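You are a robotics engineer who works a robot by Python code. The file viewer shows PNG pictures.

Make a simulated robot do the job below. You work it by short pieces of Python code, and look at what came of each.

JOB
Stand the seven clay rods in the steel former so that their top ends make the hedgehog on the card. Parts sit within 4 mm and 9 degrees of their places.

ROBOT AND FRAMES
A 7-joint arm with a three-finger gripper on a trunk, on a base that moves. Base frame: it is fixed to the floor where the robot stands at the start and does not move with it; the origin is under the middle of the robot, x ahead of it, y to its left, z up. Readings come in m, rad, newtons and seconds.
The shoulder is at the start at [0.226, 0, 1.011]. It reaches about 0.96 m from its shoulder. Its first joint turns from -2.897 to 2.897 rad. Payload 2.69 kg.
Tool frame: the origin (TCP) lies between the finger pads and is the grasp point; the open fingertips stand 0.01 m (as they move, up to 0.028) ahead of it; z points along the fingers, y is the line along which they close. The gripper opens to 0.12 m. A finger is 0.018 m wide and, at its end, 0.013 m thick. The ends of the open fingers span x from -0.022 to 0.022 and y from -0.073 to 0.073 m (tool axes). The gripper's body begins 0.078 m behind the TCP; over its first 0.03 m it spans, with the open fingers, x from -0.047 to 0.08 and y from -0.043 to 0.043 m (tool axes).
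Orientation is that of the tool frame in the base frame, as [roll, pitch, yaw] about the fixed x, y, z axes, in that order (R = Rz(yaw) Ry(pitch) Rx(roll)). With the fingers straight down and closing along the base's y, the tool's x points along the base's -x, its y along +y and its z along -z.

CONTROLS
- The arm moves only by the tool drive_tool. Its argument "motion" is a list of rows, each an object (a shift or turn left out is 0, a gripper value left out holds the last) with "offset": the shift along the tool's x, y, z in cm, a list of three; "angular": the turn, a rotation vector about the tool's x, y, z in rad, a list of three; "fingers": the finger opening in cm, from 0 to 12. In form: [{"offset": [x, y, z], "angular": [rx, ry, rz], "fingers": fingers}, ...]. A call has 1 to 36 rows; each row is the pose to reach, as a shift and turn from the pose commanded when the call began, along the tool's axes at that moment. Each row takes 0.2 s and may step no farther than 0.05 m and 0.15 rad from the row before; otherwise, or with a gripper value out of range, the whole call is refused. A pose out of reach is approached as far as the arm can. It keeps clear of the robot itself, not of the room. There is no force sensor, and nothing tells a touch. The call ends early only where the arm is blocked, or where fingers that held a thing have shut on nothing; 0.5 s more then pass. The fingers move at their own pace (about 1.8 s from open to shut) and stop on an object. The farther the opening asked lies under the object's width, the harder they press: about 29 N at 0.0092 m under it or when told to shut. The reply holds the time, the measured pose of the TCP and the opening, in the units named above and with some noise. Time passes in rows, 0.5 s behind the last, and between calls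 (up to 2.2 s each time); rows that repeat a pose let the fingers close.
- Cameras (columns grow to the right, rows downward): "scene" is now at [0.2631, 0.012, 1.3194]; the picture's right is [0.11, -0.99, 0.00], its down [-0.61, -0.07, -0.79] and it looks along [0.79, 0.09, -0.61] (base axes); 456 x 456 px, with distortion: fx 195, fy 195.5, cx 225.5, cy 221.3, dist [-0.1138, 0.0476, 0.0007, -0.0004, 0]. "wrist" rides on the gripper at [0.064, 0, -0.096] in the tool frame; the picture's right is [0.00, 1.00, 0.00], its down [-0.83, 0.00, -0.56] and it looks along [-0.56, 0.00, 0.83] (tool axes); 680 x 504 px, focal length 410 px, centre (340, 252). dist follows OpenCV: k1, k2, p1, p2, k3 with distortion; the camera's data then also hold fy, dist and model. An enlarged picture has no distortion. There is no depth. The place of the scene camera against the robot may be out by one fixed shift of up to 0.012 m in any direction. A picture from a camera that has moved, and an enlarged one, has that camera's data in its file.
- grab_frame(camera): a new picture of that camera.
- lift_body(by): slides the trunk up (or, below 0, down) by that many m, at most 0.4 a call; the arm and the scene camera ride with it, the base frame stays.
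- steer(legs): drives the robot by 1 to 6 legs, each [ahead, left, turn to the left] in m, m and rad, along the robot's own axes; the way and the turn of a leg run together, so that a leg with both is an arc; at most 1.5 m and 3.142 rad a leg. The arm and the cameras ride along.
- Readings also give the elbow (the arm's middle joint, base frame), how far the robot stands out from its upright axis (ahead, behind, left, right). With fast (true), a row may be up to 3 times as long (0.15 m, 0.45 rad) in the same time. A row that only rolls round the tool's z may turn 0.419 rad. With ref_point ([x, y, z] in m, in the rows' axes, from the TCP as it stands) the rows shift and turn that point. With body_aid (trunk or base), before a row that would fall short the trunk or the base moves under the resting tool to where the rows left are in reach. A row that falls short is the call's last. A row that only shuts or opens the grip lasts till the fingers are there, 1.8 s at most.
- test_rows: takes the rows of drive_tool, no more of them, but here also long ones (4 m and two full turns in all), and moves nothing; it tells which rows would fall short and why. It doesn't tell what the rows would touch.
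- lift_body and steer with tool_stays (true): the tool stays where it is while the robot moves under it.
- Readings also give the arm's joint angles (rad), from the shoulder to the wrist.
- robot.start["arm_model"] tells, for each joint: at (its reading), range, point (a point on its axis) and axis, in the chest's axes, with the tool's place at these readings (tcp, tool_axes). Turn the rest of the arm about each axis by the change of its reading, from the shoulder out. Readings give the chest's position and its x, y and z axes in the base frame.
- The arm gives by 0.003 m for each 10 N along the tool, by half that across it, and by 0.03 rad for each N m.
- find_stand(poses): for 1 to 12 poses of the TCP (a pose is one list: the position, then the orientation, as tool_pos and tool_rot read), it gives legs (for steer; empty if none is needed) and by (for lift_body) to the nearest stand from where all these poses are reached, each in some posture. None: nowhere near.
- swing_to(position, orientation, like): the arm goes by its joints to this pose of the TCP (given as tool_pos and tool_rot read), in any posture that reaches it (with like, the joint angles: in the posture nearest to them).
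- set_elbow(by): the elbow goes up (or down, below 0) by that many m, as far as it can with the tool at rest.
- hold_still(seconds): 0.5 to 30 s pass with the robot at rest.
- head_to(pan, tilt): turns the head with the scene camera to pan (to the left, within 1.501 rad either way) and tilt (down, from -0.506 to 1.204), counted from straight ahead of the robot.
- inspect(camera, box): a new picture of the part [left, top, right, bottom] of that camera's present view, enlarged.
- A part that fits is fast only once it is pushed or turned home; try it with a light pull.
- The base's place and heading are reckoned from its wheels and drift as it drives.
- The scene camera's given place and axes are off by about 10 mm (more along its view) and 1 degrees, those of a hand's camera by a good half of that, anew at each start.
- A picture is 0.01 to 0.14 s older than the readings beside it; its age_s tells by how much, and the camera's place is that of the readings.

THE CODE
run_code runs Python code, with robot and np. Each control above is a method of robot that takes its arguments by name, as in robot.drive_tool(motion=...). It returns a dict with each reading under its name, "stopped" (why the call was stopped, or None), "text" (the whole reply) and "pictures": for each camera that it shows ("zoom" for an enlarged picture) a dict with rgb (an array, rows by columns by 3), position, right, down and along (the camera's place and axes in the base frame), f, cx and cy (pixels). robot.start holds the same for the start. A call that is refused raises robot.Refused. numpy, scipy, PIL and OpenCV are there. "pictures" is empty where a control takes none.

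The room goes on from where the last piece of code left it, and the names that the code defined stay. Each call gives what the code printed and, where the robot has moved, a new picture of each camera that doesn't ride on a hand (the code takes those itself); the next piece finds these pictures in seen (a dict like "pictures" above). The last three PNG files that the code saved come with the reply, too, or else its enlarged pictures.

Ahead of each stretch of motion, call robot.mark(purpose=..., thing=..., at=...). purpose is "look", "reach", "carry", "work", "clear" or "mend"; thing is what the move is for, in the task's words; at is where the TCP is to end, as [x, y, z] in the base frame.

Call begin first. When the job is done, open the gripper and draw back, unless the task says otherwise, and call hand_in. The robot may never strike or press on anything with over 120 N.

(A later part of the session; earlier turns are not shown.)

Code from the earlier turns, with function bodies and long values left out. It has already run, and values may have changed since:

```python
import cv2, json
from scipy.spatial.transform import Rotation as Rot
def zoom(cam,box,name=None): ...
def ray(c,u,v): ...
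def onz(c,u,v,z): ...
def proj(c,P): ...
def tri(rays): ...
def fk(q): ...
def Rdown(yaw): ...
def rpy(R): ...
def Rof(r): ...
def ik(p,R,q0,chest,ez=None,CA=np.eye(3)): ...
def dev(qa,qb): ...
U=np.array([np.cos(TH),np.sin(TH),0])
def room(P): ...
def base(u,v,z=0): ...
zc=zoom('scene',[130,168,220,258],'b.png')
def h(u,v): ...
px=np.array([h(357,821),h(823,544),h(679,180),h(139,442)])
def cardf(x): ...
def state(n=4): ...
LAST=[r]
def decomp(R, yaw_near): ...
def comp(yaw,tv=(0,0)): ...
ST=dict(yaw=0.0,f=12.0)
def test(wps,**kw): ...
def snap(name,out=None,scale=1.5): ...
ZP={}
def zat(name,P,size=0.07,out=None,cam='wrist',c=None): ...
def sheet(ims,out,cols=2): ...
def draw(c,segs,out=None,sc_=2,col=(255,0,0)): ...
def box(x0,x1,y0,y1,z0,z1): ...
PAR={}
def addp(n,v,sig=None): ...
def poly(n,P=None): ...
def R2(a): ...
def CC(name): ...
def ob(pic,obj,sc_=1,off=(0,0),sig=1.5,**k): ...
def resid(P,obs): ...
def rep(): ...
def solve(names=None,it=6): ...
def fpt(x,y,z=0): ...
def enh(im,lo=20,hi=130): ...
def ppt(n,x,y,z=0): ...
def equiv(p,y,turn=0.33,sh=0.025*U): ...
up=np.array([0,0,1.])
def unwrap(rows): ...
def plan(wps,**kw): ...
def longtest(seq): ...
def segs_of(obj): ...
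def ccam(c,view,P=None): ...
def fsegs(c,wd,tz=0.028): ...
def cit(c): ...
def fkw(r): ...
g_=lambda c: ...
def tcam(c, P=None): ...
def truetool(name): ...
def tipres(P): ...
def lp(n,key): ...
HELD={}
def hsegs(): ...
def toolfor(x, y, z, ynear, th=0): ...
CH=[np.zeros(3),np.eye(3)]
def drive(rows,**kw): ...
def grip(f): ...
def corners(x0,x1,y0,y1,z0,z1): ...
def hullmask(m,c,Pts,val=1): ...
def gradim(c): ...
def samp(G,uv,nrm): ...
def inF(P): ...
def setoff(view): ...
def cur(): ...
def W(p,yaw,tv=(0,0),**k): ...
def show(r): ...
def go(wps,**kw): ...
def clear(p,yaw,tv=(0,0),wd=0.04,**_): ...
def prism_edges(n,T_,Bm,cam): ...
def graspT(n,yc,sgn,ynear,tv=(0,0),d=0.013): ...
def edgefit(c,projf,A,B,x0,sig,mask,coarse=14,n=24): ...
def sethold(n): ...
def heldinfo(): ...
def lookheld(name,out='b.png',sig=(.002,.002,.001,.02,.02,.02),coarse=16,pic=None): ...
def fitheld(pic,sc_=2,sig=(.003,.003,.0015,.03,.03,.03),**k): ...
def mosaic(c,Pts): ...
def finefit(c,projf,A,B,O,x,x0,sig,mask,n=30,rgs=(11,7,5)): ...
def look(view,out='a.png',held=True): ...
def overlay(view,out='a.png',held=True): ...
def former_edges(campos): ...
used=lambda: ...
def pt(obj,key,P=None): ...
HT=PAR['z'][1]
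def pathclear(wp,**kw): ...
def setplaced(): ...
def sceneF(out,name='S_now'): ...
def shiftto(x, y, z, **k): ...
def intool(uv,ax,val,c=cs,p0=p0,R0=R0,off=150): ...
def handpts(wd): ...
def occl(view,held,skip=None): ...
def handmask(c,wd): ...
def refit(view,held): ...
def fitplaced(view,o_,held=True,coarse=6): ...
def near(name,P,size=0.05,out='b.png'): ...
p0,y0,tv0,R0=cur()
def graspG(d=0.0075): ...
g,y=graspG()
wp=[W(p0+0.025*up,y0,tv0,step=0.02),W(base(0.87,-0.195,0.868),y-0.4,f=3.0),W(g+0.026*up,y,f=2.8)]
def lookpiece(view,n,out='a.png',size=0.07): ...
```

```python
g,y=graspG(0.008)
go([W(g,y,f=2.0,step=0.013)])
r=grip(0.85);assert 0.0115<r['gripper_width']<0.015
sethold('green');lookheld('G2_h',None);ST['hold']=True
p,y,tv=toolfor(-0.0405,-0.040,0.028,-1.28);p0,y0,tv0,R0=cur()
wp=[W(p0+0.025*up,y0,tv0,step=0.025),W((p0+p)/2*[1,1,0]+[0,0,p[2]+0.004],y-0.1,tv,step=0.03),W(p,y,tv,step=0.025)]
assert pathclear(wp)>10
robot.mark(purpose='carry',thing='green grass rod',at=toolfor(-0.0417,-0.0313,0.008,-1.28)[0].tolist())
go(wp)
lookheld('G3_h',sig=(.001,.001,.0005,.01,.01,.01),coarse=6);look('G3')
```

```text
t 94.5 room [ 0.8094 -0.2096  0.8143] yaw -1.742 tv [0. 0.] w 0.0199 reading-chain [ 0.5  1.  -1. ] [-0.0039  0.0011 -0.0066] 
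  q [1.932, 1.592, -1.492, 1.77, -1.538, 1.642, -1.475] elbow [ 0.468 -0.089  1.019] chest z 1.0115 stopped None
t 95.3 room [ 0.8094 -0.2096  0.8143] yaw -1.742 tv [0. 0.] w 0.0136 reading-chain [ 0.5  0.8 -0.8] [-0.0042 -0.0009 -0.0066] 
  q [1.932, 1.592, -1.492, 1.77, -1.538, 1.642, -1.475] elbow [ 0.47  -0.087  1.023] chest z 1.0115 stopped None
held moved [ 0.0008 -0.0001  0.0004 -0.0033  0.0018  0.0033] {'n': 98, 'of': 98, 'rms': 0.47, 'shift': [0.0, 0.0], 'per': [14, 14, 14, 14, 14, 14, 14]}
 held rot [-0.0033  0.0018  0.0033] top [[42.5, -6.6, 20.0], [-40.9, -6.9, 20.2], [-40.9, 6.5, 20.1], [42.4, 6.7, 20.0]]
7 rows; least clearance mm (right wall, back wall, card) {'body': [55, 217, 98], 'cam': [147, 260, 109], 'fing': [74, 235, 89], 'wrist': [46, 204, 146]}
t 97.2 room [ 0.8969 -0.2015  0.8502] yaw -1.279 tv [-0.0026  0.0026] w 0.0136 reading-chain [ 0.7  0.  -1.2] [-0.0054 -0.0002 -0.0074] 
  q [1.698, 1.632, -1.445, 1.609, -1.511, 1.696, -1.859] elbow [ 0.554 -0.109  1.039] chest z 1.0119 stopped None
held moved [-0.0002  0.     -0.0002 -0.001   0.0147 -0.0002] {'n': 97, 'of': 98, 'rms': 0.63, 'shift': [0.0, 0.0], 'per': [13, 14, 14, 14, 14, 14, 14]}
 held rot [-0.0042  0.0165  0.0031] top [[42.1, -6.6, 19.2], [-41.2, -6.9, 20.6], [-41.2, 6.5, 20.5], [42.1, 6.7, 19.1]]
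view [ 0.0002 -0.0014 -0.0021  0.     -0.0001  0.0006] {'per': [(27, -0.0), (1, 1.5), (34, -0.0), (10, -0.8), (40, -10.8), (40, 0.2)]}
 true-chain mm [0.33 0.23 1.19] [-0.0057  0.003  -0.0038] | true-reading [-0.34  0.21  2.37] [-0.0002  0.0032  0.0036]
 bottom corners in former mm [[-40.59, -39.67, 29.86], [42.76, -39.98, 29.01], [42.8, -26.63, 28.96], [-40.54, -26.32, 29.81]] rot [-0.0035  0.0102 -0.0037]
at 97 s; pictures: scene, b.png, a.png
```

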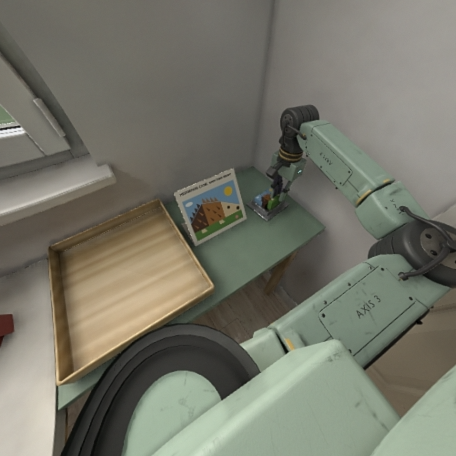

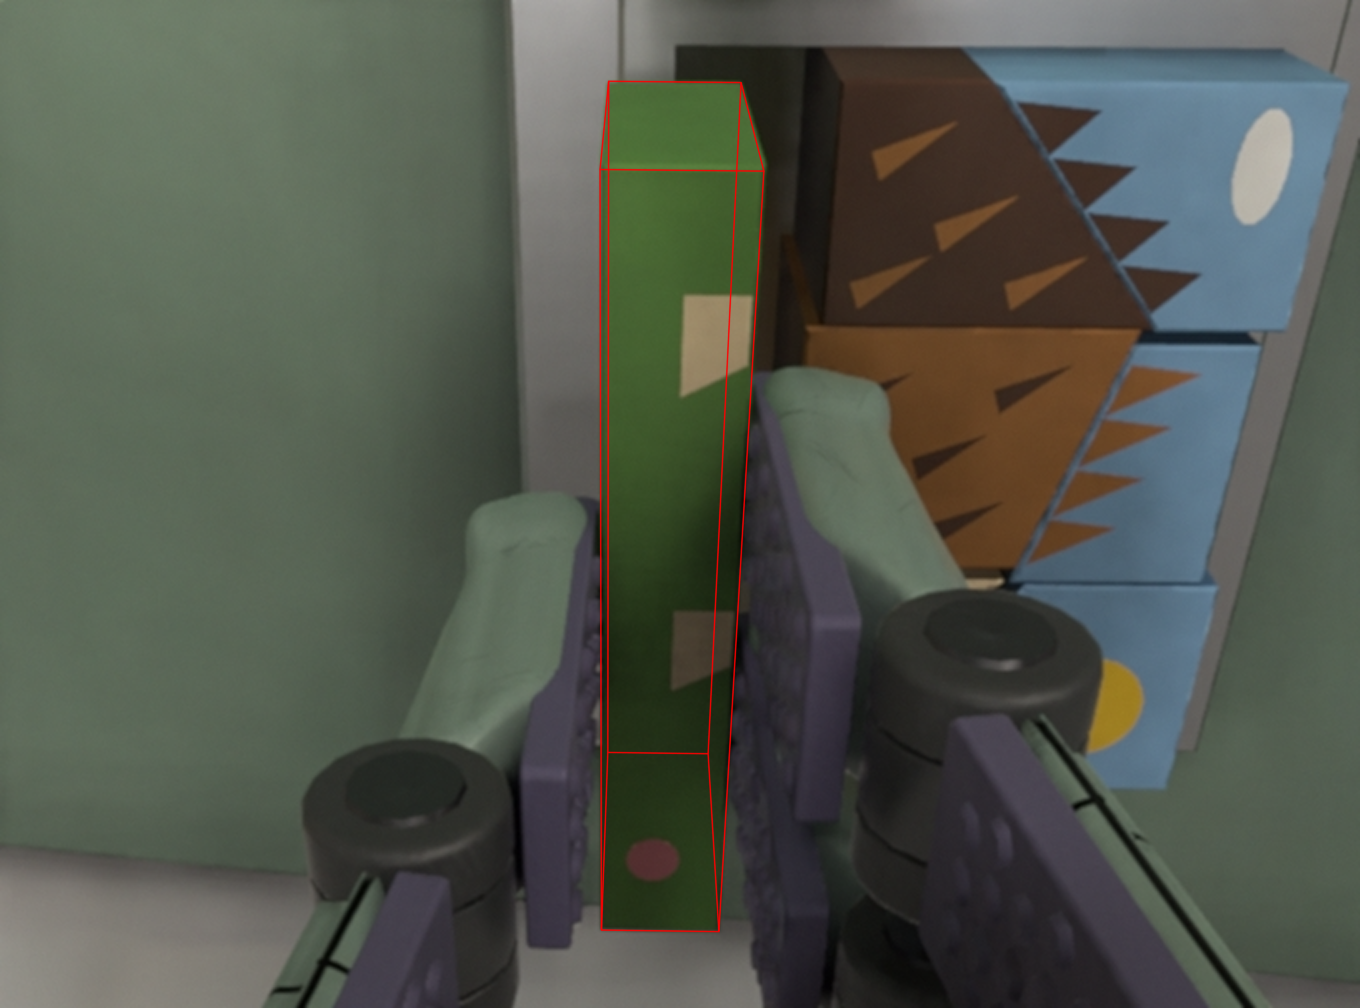

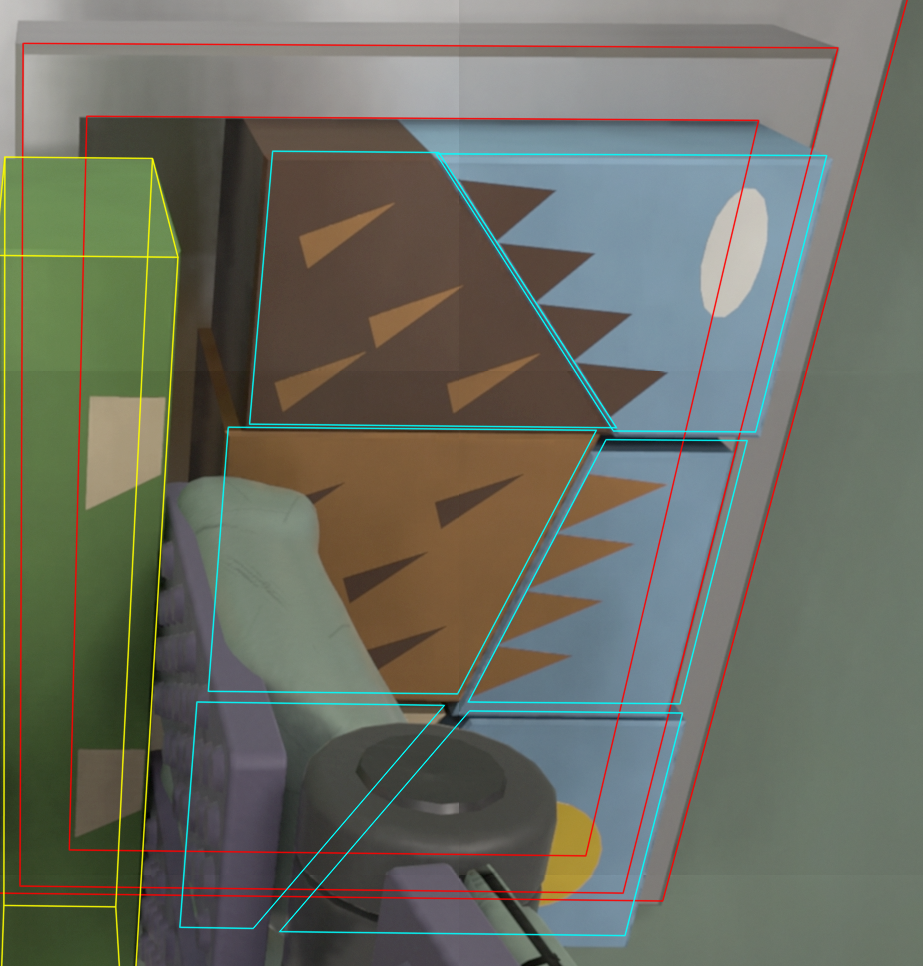

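```python
def look(view,out='a.png',held=True):
    c=snap(view);addp('v_'+view,np.zeros(6),[.001]*3+[.003]*3)
    z=mosaic(CC(view),np.array([fpt(a,b,zz) for a in(-.066,.058) for b in(-.058,.058) for zz in (0,.012)]));ZP[view+'_former']=z
    z['wd']=LAST[0]['gripper_width'];refit(view,held);setoff(view);overlay(view,out,held)
_fe2=former_edges
def former_edges(campos):
    A,B,O=_fe2(campos);l=inF(campos);fy=np.r_[R2(PAR['po_former'][2])@[0,-1],0]
    if l[0]<-0.055 and -0.05<l[1]<-0.015:
        a,b=pt('former','itFL'),pt('former','itFR');A.append(a);B.append(a+(b-a)*0.06);O.append(0*fy)
        a,b=pt('former','otFL'),pt('former','otFR');A.append(a);B.append(a+(b-a)*0.12);O.append(fy)
    return A,B,O
fitheld('G3_h',sig=(.002,.002,.001,.02,.02,.02),bA=(608,81),bD=(742,82),tA=(600,162),tD=(765,163),tB=(602,930),tC=(719,931))
look('G3')
def endview(name,out='b.png'):
    v=name.split('_')[0];z=zat(name,fpt(-0.038,-0.027,0.024),0.03,c=CC(v));cc=CC(name);cc['rgb']=(255*(z['rgb']/255.)**0.7).astype(np.uint8)
    raw=draw(cc,[],sc_=1);t=tcam(z);t['rgb']=draw(cc,segs_of('former'),sc_=1);sheet([raw,draw(t,hsegs(),sc_=1,col=(255,255,0))],out)
endview('G3_e')
```

```text
held moved [ 0.0004  0.0001  0.0001  0.0004 -0.014   0.    ] [ 0.5 -0.3 -0.6 -0.2  0.4 -0.  -0.4  0.3 -0.2 -0.1  0.3  0.2]
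 held rot [-0.0038  0.0025  0.0031] top [[42.5, -6.5, 19.9], [-40.8, -6.8, 20.1], [-40.8, 6.5, 20.0], [42.5, 6.8, 19.8]]
view [ 0.0009 -0.002  -0.0007  0.0003  0.0003  0.0004] {'per': [(1, -0.0), (26, -7.8), (1, 2.0), (34, -0.0), (10, -0.1), (40, -10.6), (39, -0.0), (28, -0.0), (34, -0.0)]}
 true-chain mm [ 0.76 -0.01 -1.59] [ 0.0003 -0.0001  0.0004] | true-reading [0.41 0.2  0.78] [0.0001 0.0031 0.004 ]
 bottom corners in former mm [[-40.29, -38.88, 27.59], [43.06, -39.15, 27.89], [43.11, -25.8, 27.84], [-40.24, -25.53, 27.54]] rot [-0.0037 -0.0036 -0.0033]
at 97 s; pictures: a.png, b.png
```

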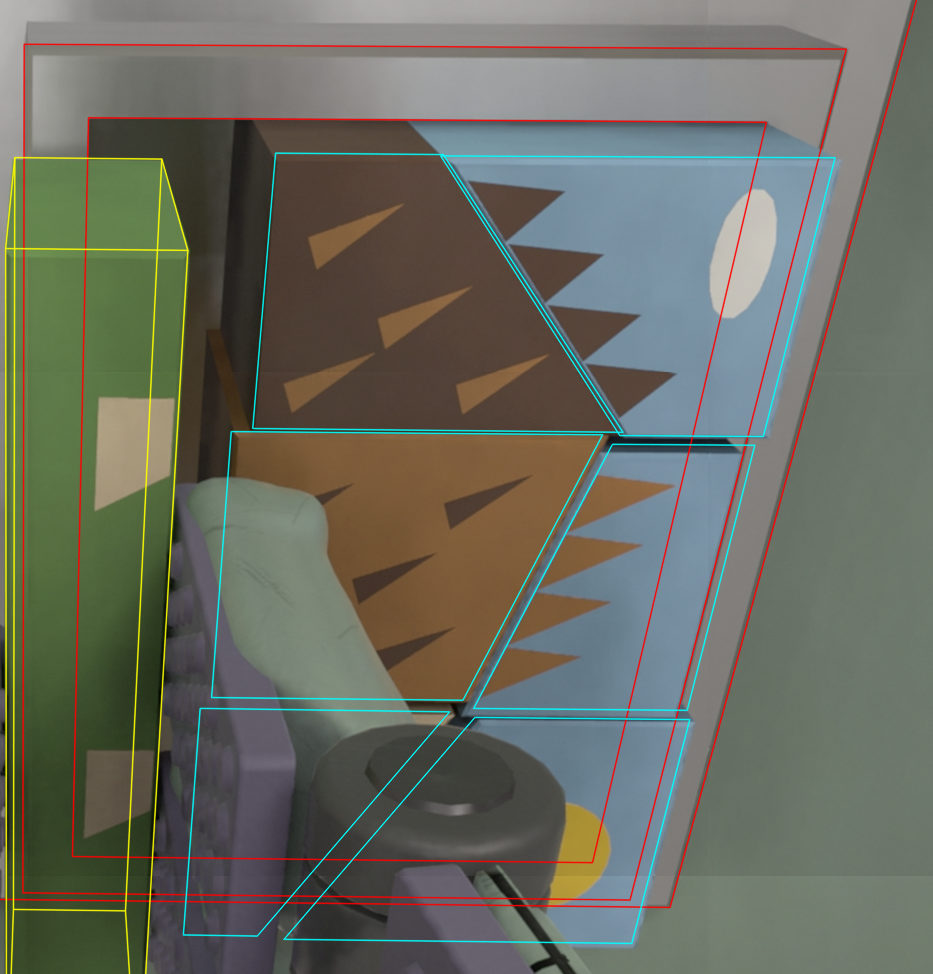

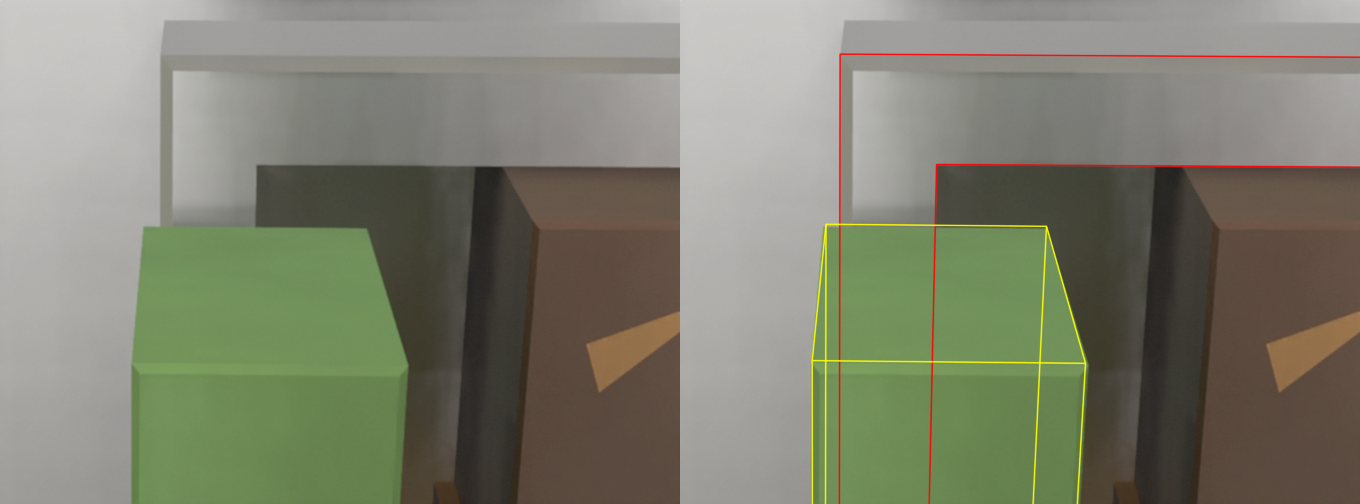

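```python
def toolG(x,y,z,pitch=0,th=0,**k):
    Rw=Rot.from_euler('z',PAR['po_former'][2]+th).as_matrix()@Rot.from_euler('y',-pitch).as_matrix();Rt=Rw@HELD['R'].T
    y_,tv=decomp(Rt,-1.28);return W(fpt(x/1000,y/1000,z/1000)-Rt@HELD['t'],y_,tv,**k)
go([toolG(-40,-35,20.8,step=0.005),toolG(-40,-30.6,20.0,step=0.002)])
look('G4');endview('G4_e');sceneF('c.png')
```

```text
t 98.5 room [ 0.9062 -0.2009  0.8421] yaw -1.279 tv [-0.0035  0.0029] w 0.0136 reading-chain [-0.4 -0.2 -1.9] [-0.0051  0.0014 -0.0002] 
  q [1.677, 1.623, -1.457, 1.593, -1.522, 1.686, -1.864] elbow [ 0.561 -0.111  1.033] chest z 1.0119 stopped None
view [-0.0001 -0.     -0.0004  0.0001  0.0006 -0.0002] {'per': [(2, 0.0), (26, 0.3), (2, 1.8), (31, 0.0), (31, 0.2), (40, -11.3), (39, -0.0), (40, 0.0), (40, 0.0)]}
 true-chain mm [-0.18 -0.43 -0.37] [-0.0034  0.0014  0.0043] | true-reading [ 0.24 -0.24  1.49] [0.0017 0.0001 0.0045]
 bottom corners in former mm [[-39.45, -31.2, 19.52], [43.9, -30.85, 19.77], [43.84, -17.5, 19.73], [-39.51, -17.85, 19.49]] rot [-0.0024 -0.0029  0.0043]
at 99 s; pictures: scene, a.png, b.png, c.png
```

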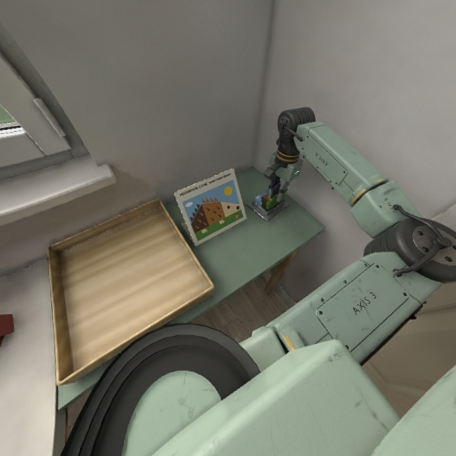

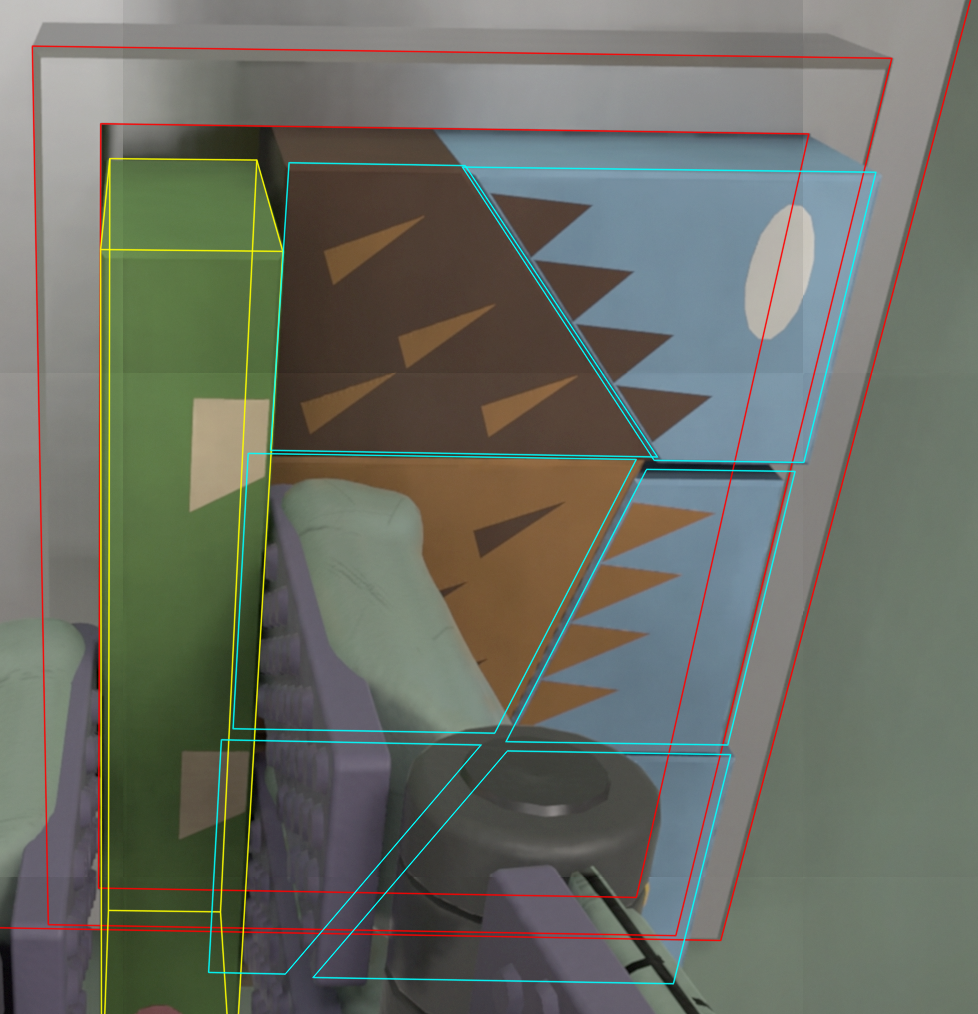

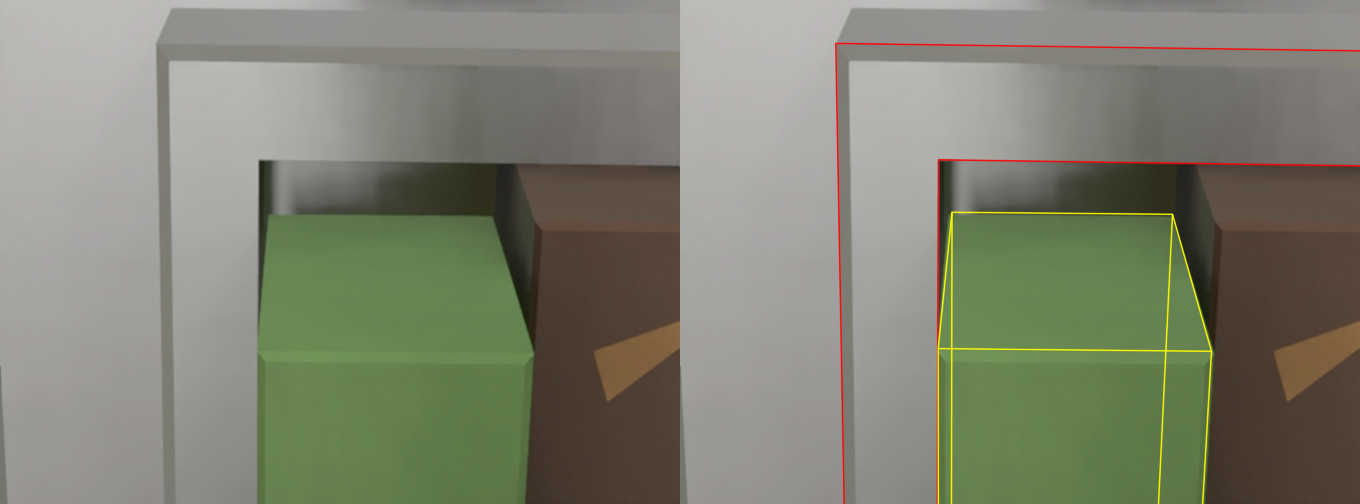

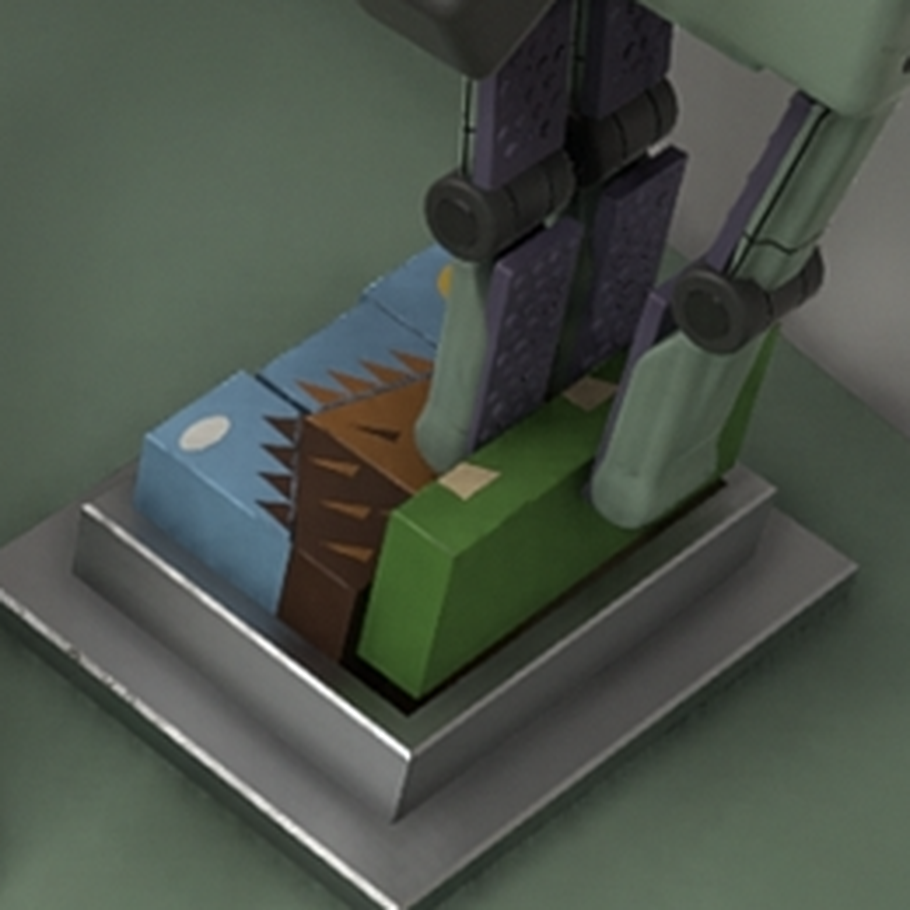

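```python
go([toolG(-39.6,-30.85,16.0,0.05,step=0.002),toolG(-42.1,-30.85,15.2,0.055,step=0.002)],rstep=0.025)
look('G5',None);endview('G5_e');sceneF('c.png')
```

```text
t 99.7 room [ 0.9053 -0.1958  0.8395] yaw -1.279 tv [-0.0562 -0.0127] w 0.0136 reading-chain [ 1.3 -1.1 -0.3] [ 0.0073  0.0017 -0.0092] 
  q [1.695, 1.627, -1.464, 1.653, -1.557, 1.663, -1.817] elbow [ 0.556 -0.107  1.033] chest z 1.0119 stopped None
view [ 0.0005 -0.001  -0.0003 -0.0003  0.0001  0.    ] {'per': [(22, 0.0), (25, -0.0), (2, 1.5), (31, -0.0), (1, 0.5), (40, -0.2), (40, 0.2), (40, -0.0), (40, -0.0)]}
 true-chain mm [ 0.53 -0.35  0.14] [ 0.0075  0.0013 -0.0042] | true-reading [-0.75  0.72  0.45] [ 0.0002 -0.0005  0.0051]
 bottom corners in former mm [[-42.07, -30.22, 15.63], [41.19, -30.57, 19.58], [41.24, -17.22, 19.59], [-42.01, -16.87, 15.64]] rot [ 0.0008 -0.0474 -0.0042]
at 100 s; pictures: scene, b.png, c.png
```

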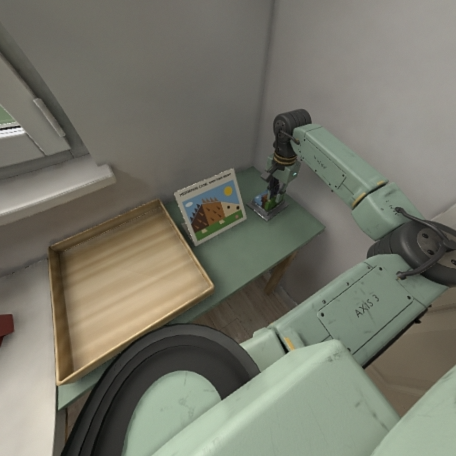

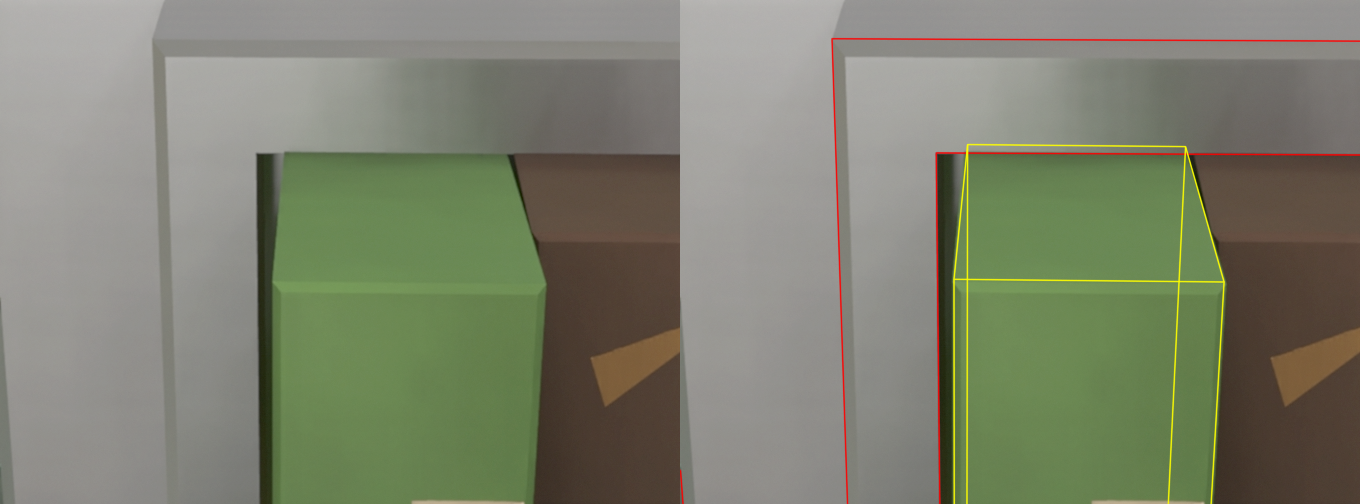

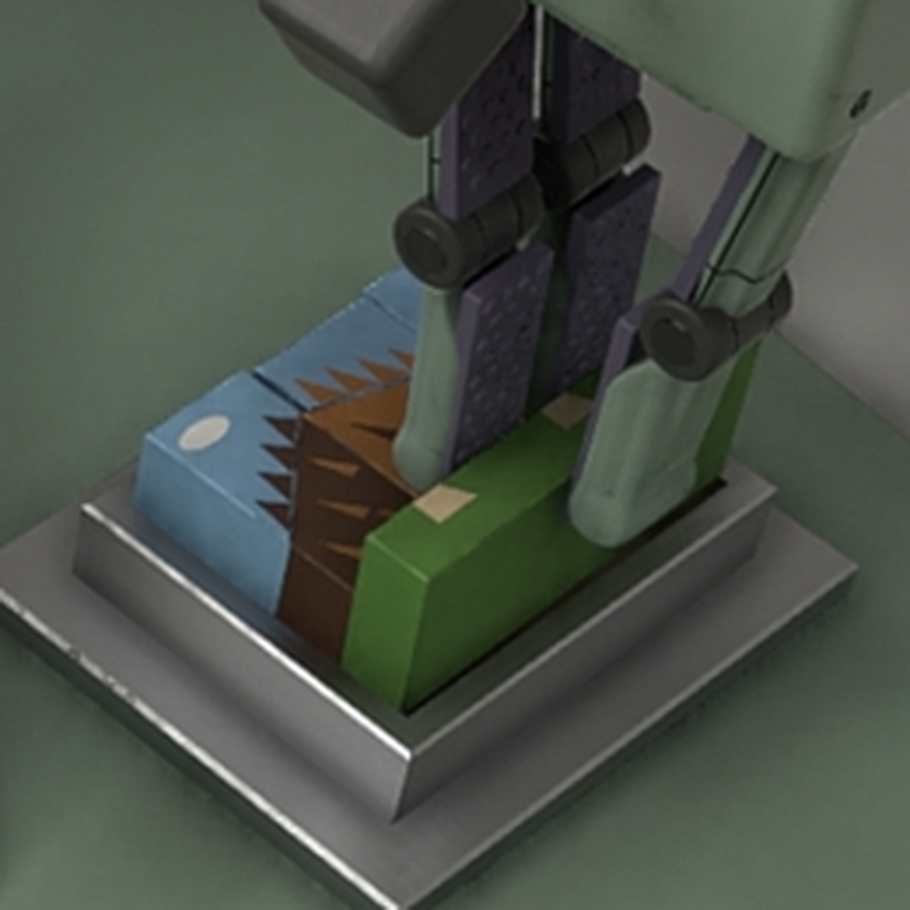

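```python
go([toolG(-42.2,-30.7,14.8,0.0,step=0.002)],rstep=0.02)
look('G6',None);endview('G6_e');sceneF('c.png')
```

```text
t 100.8 room [ 0.9058 -0.1987  0.8369] yaw -1.279 tv [-0.0035  0.0029] w 0.0136 reading-chain [-0.3 -0.5 -1.1] [-0.0043 -0.0047 -0.0012] 
  q [1.686, 1.616, -1.463, 1.613, -1.529, 1.676, -1.854] elbow [ 0.555 -0.107  1.032] chest z 1.0119 stopped None
view [-0.     -0.0011 -0.0004  0.0001 -0.0002 -0.0001] {'per': [(21, 0.3), (24, -0.2), (2, 1.5), (30, 0.0), (40, -11.5), (39, 0.0), (40, -0.0), (40, -0.0)]}
 true-chain mm [-0.48  0.12  0.23] [-0.0043 -0.0052  0.0032] | true-reading [-0.19  0.6   1.29] [ 0.     -0.0005  0.0044]
 bottom corners in former mm [[-42.13, -31.06, 14.77], [41.22, -30.8, 15.24], [41.18, -17.45, 15.29], [-42.17, -17.71, 14.82]] rot [ 0.0037 -0.0056  0.0032]
at 101 s; pictures: scene, b.png, c.png
```

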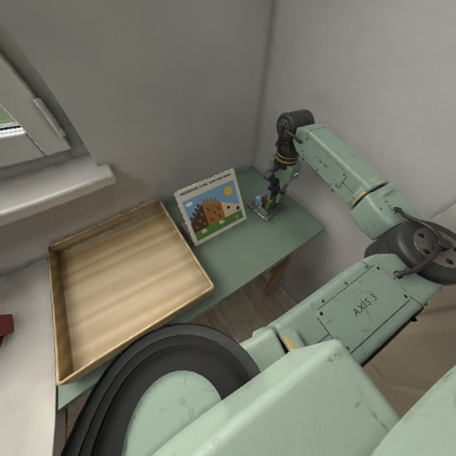

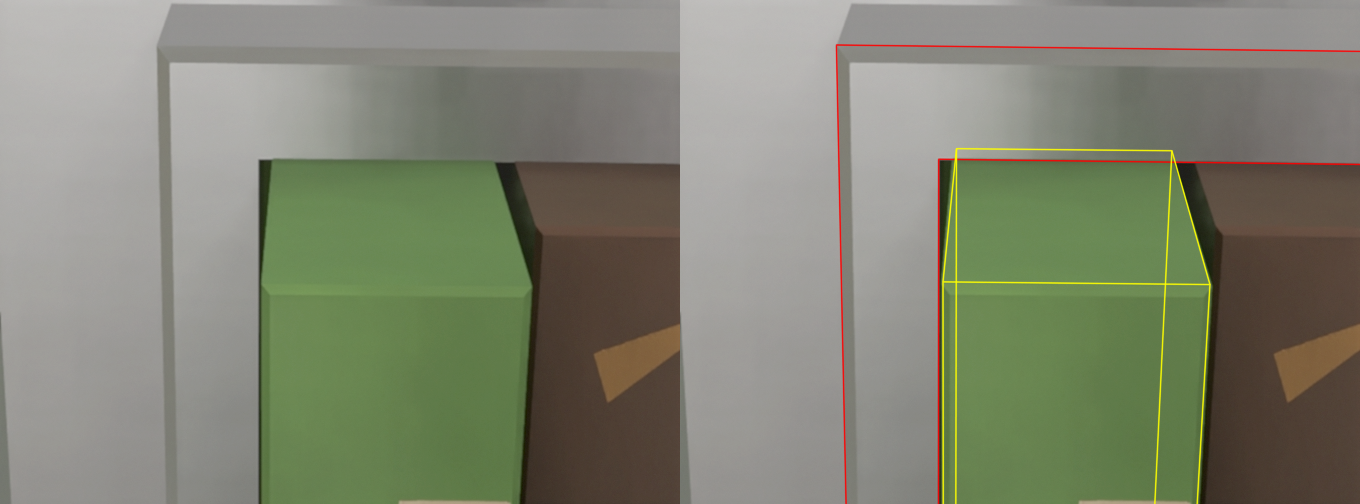

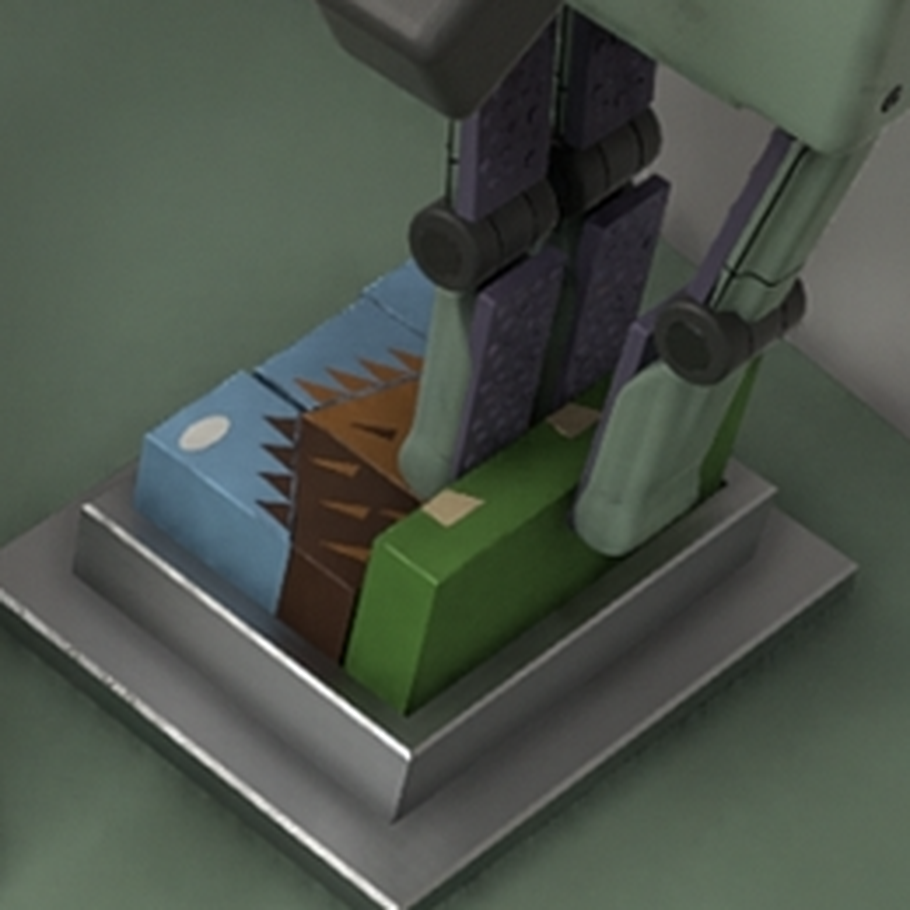

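```python
go([toolG(-41.8,-31.0,9.0,0.0,step=0.003)]);setplaced()
p0,y0,tv0,R0=cur();ST['hold']=False
robot.mark(purpose='clear',thing='green grass rod',at=(p0+0.06*up).tolist())
grip(2.0)
go([W(p0+0.025*up,y0,tv0,step=0.02,f=3.5),W(p0+0.065*up+0.012*U,y0,f=7.0)])
look('E1',held=False);sceneF('b.png')
```

```text
t 101.5 room [ 0.9056 -0.1992  0.8311] yaw -1.279 tv [-0.0035  0.0029] w 0.0136 reading-chain [-0.4  0.1  0.5] [-0.0028  0.0041 -0.0012] 
  q [1.681, 1.613, -1.471, 1.606, -1.531, 1.676, -1.857] elbow [ 0.559 -0.11   1.031] chest z 1.012 stopped None
t 102.1 room [ 0.9056 -0.1992  0.8311] yaw -1.279 tv [-0.0035  0.0029] w 0.0202 reading-chain [-0.8 -0.1  0.9] [ 0.0003  0.0009 -0.0092] 
  q [1.682, 1.611, -1.47, 1.606, -1.529, 1.674, -1.85] elbow [ 0.56  -0.107  1.032] chest z 1.012 stopped None
t 103.6 room [ 0.9176 -0.1992  0.8961] yaw -1.279 tv [0. 0.] w 0.0701 reading-chain [ 0.6 -0.8 -0.6] [-0.001   0.0034 -0.0012] 
  q [1.632, 1.698, -1.4, 1.525, -1.452, 1.752, -1.869] elbow [ 0.574 -0.105  1.062] chest z 1.0119 stopped None
view [ 0.     -0.0004 -0.0009  0.0001 -0.0003  0.0006] {'per': [(40, 0.3), (40, -0.2), (1, 0.3), (10, -3.1), (40, 0.2), (26, -0.5), (40, -0.0), (39, 0.0), (40, 0.0)]}
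 true-chain mm [ 0.48 -0.79 -0.99] [-0.0019  0.0045  0.0031] | true-reading [-0.15  0.06 -0.43] [-0.0009  0.0011  0.0043]
at 104 s; pictures: scene, a.png, b.png
```

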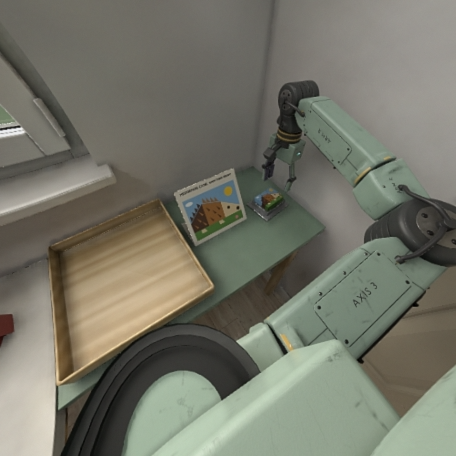

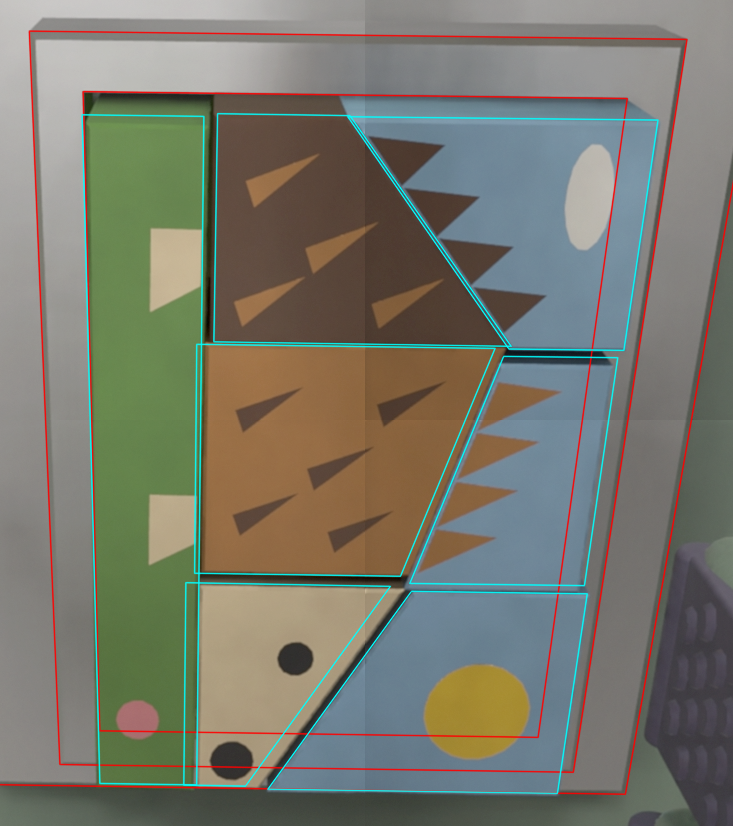

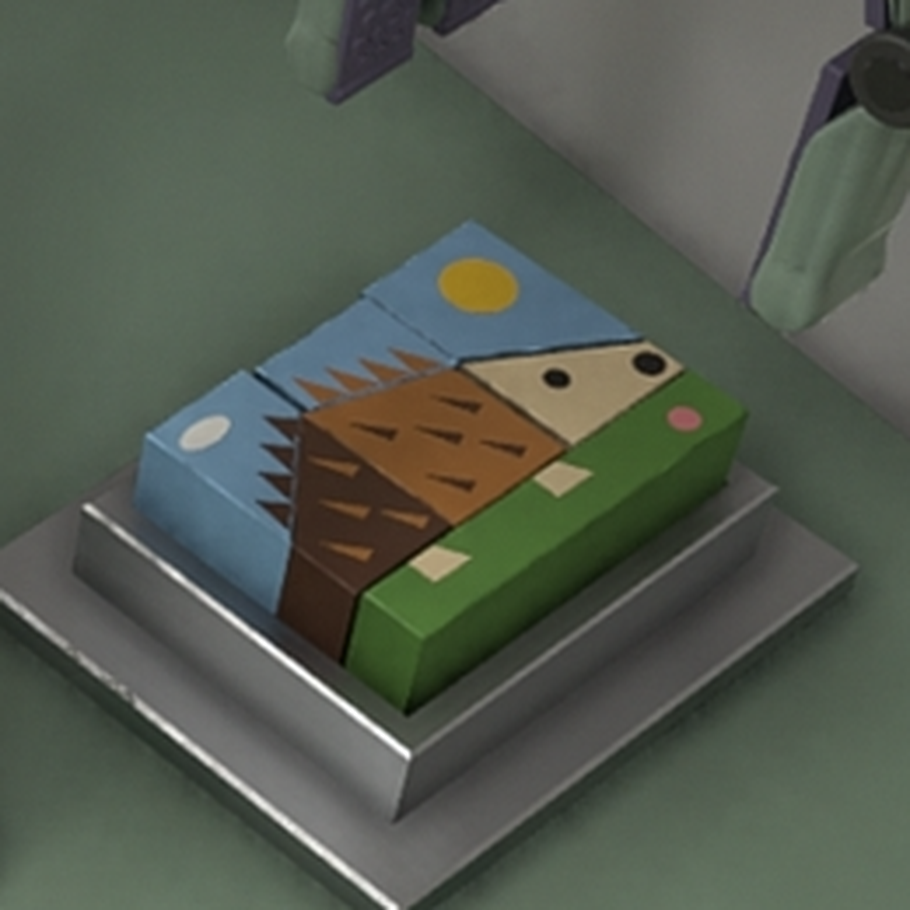

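```python
cc=CC('E1_former');Wp,Hp=672,512
src=proj(cc,np.array([fpt(x,y,0.035) for x,y in[(-.042,-.032),(.042,-.032),(.042,.032),(-.042,.032)]])).astype('f');dst=np.array([[0,Hp],[Wp,Hp],[Wp,0],[0,0]],'f')
top=cv2.warpPerspective(cc['rgb'],cv2.getPerspectiveTransform(src,dst),(Wp,Hp),flags=cv2.INTER_CUBIC)
card=cv2.warpPerspective(zc['rgb'],cv2.getPerspectiveTransform(px.astype('f'),dst),(Wp,Hp),flags=cv2.INTER_CUBIC)
sheet([top,card],'a.png')
p=base(0.85,-0.14,0.98);wp=[W(p,cur()[1],f=12)];assert pathclear(wp)>20
robot.mark(purpose='clear',thing='steel former',at=p.tolist())
go(wp);sceneF('b.png');snap('END','c.png');
```

```text
5 rows; least clearance mm (right wall, back wall, card) {'body': [75, 205, 108], 'cam': [169, 249, 127], 'fing': [96, 190, 70], 'wrist': [65, 192, 185]}
t 105.0 room [ 0.85 -0.14  0.98] yaw -1.276 tv [0. 0.] w 0.1198 reading-chain [-0.9 -0.2 -0.1] [-0.0005  0.0015 -0.0113] 
  q [1.838, 1.841, -1.257, 1.77, -1.234, 1.813, -1.761] elbow [ 0.506 -0.083  1.117] chest z 1.0118 stopped None
at 105 s; pictures: scene, a.png, b.png, c.png
```

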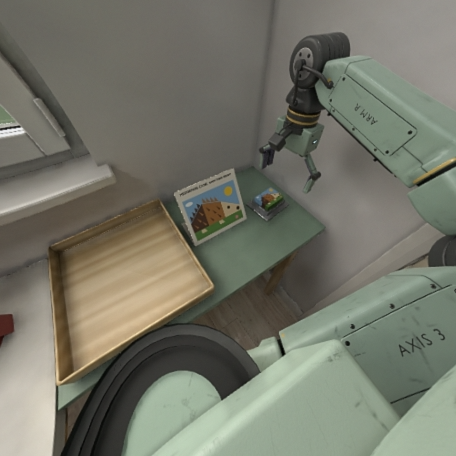

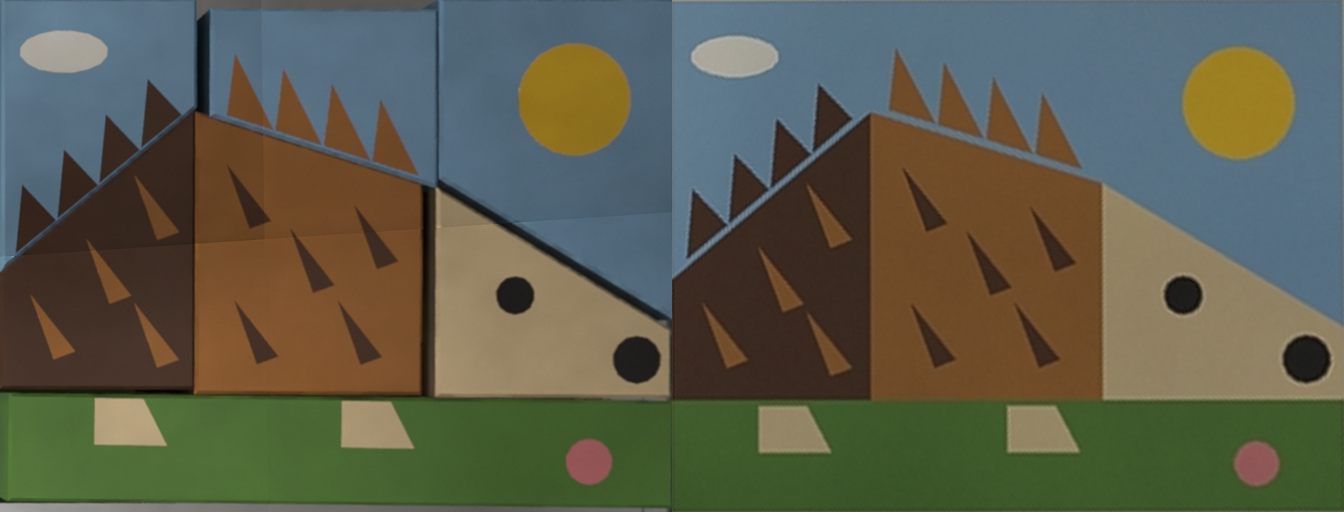

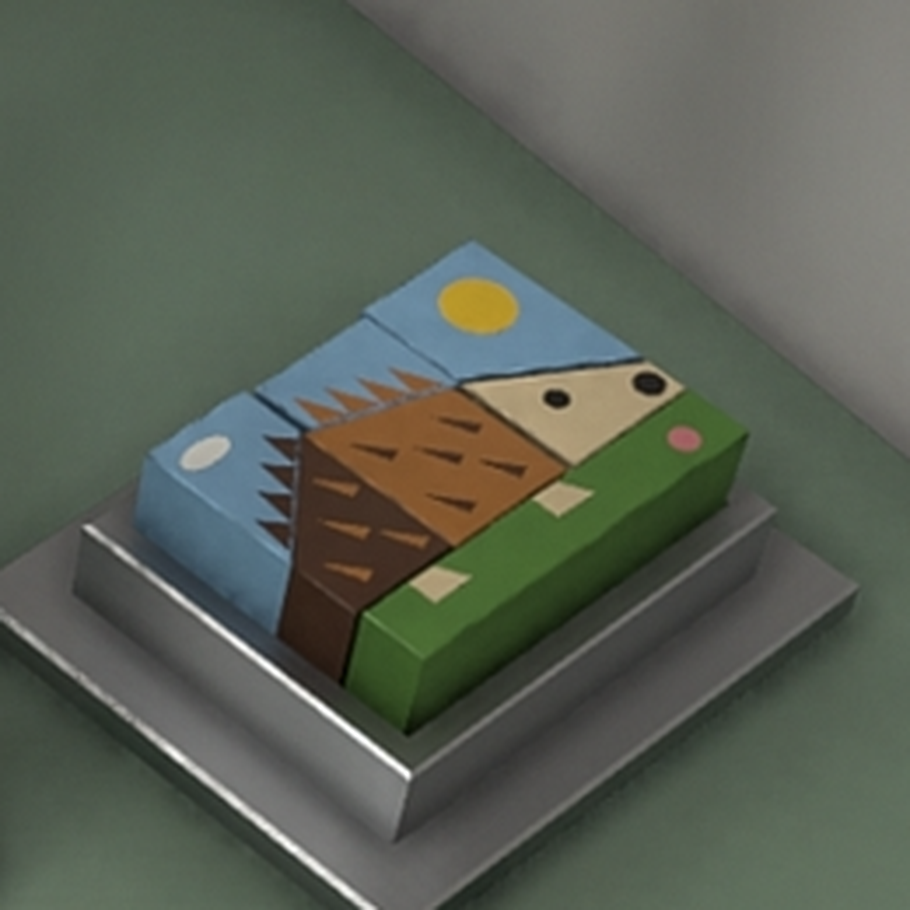

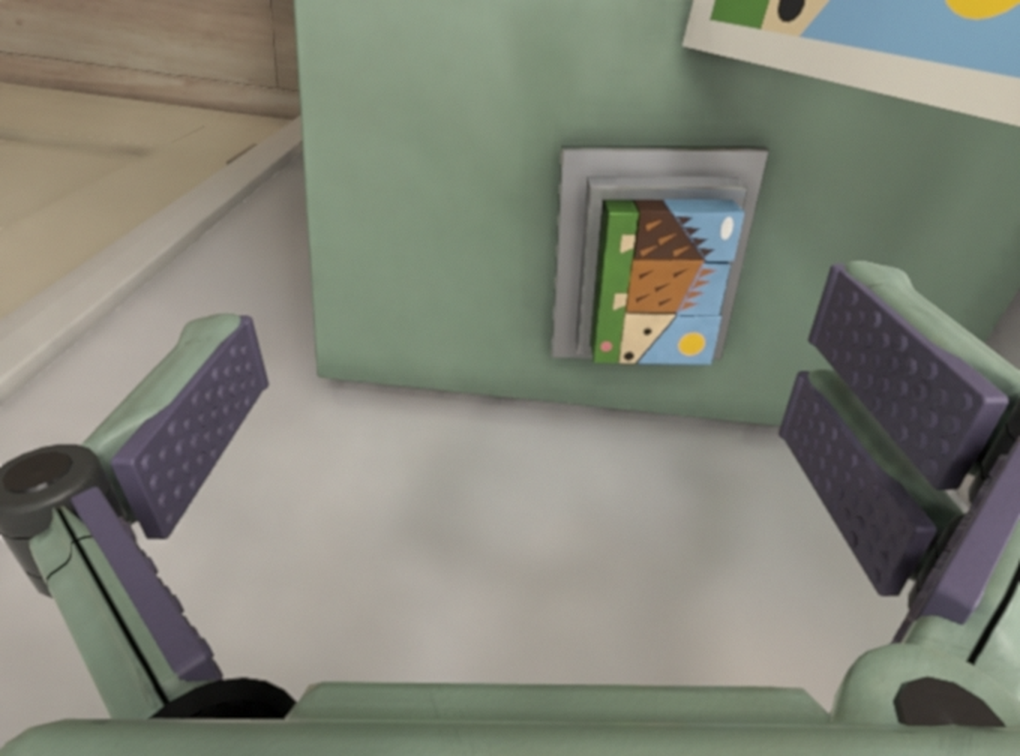

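Request:
hand_in()

```text
Handed in.
```

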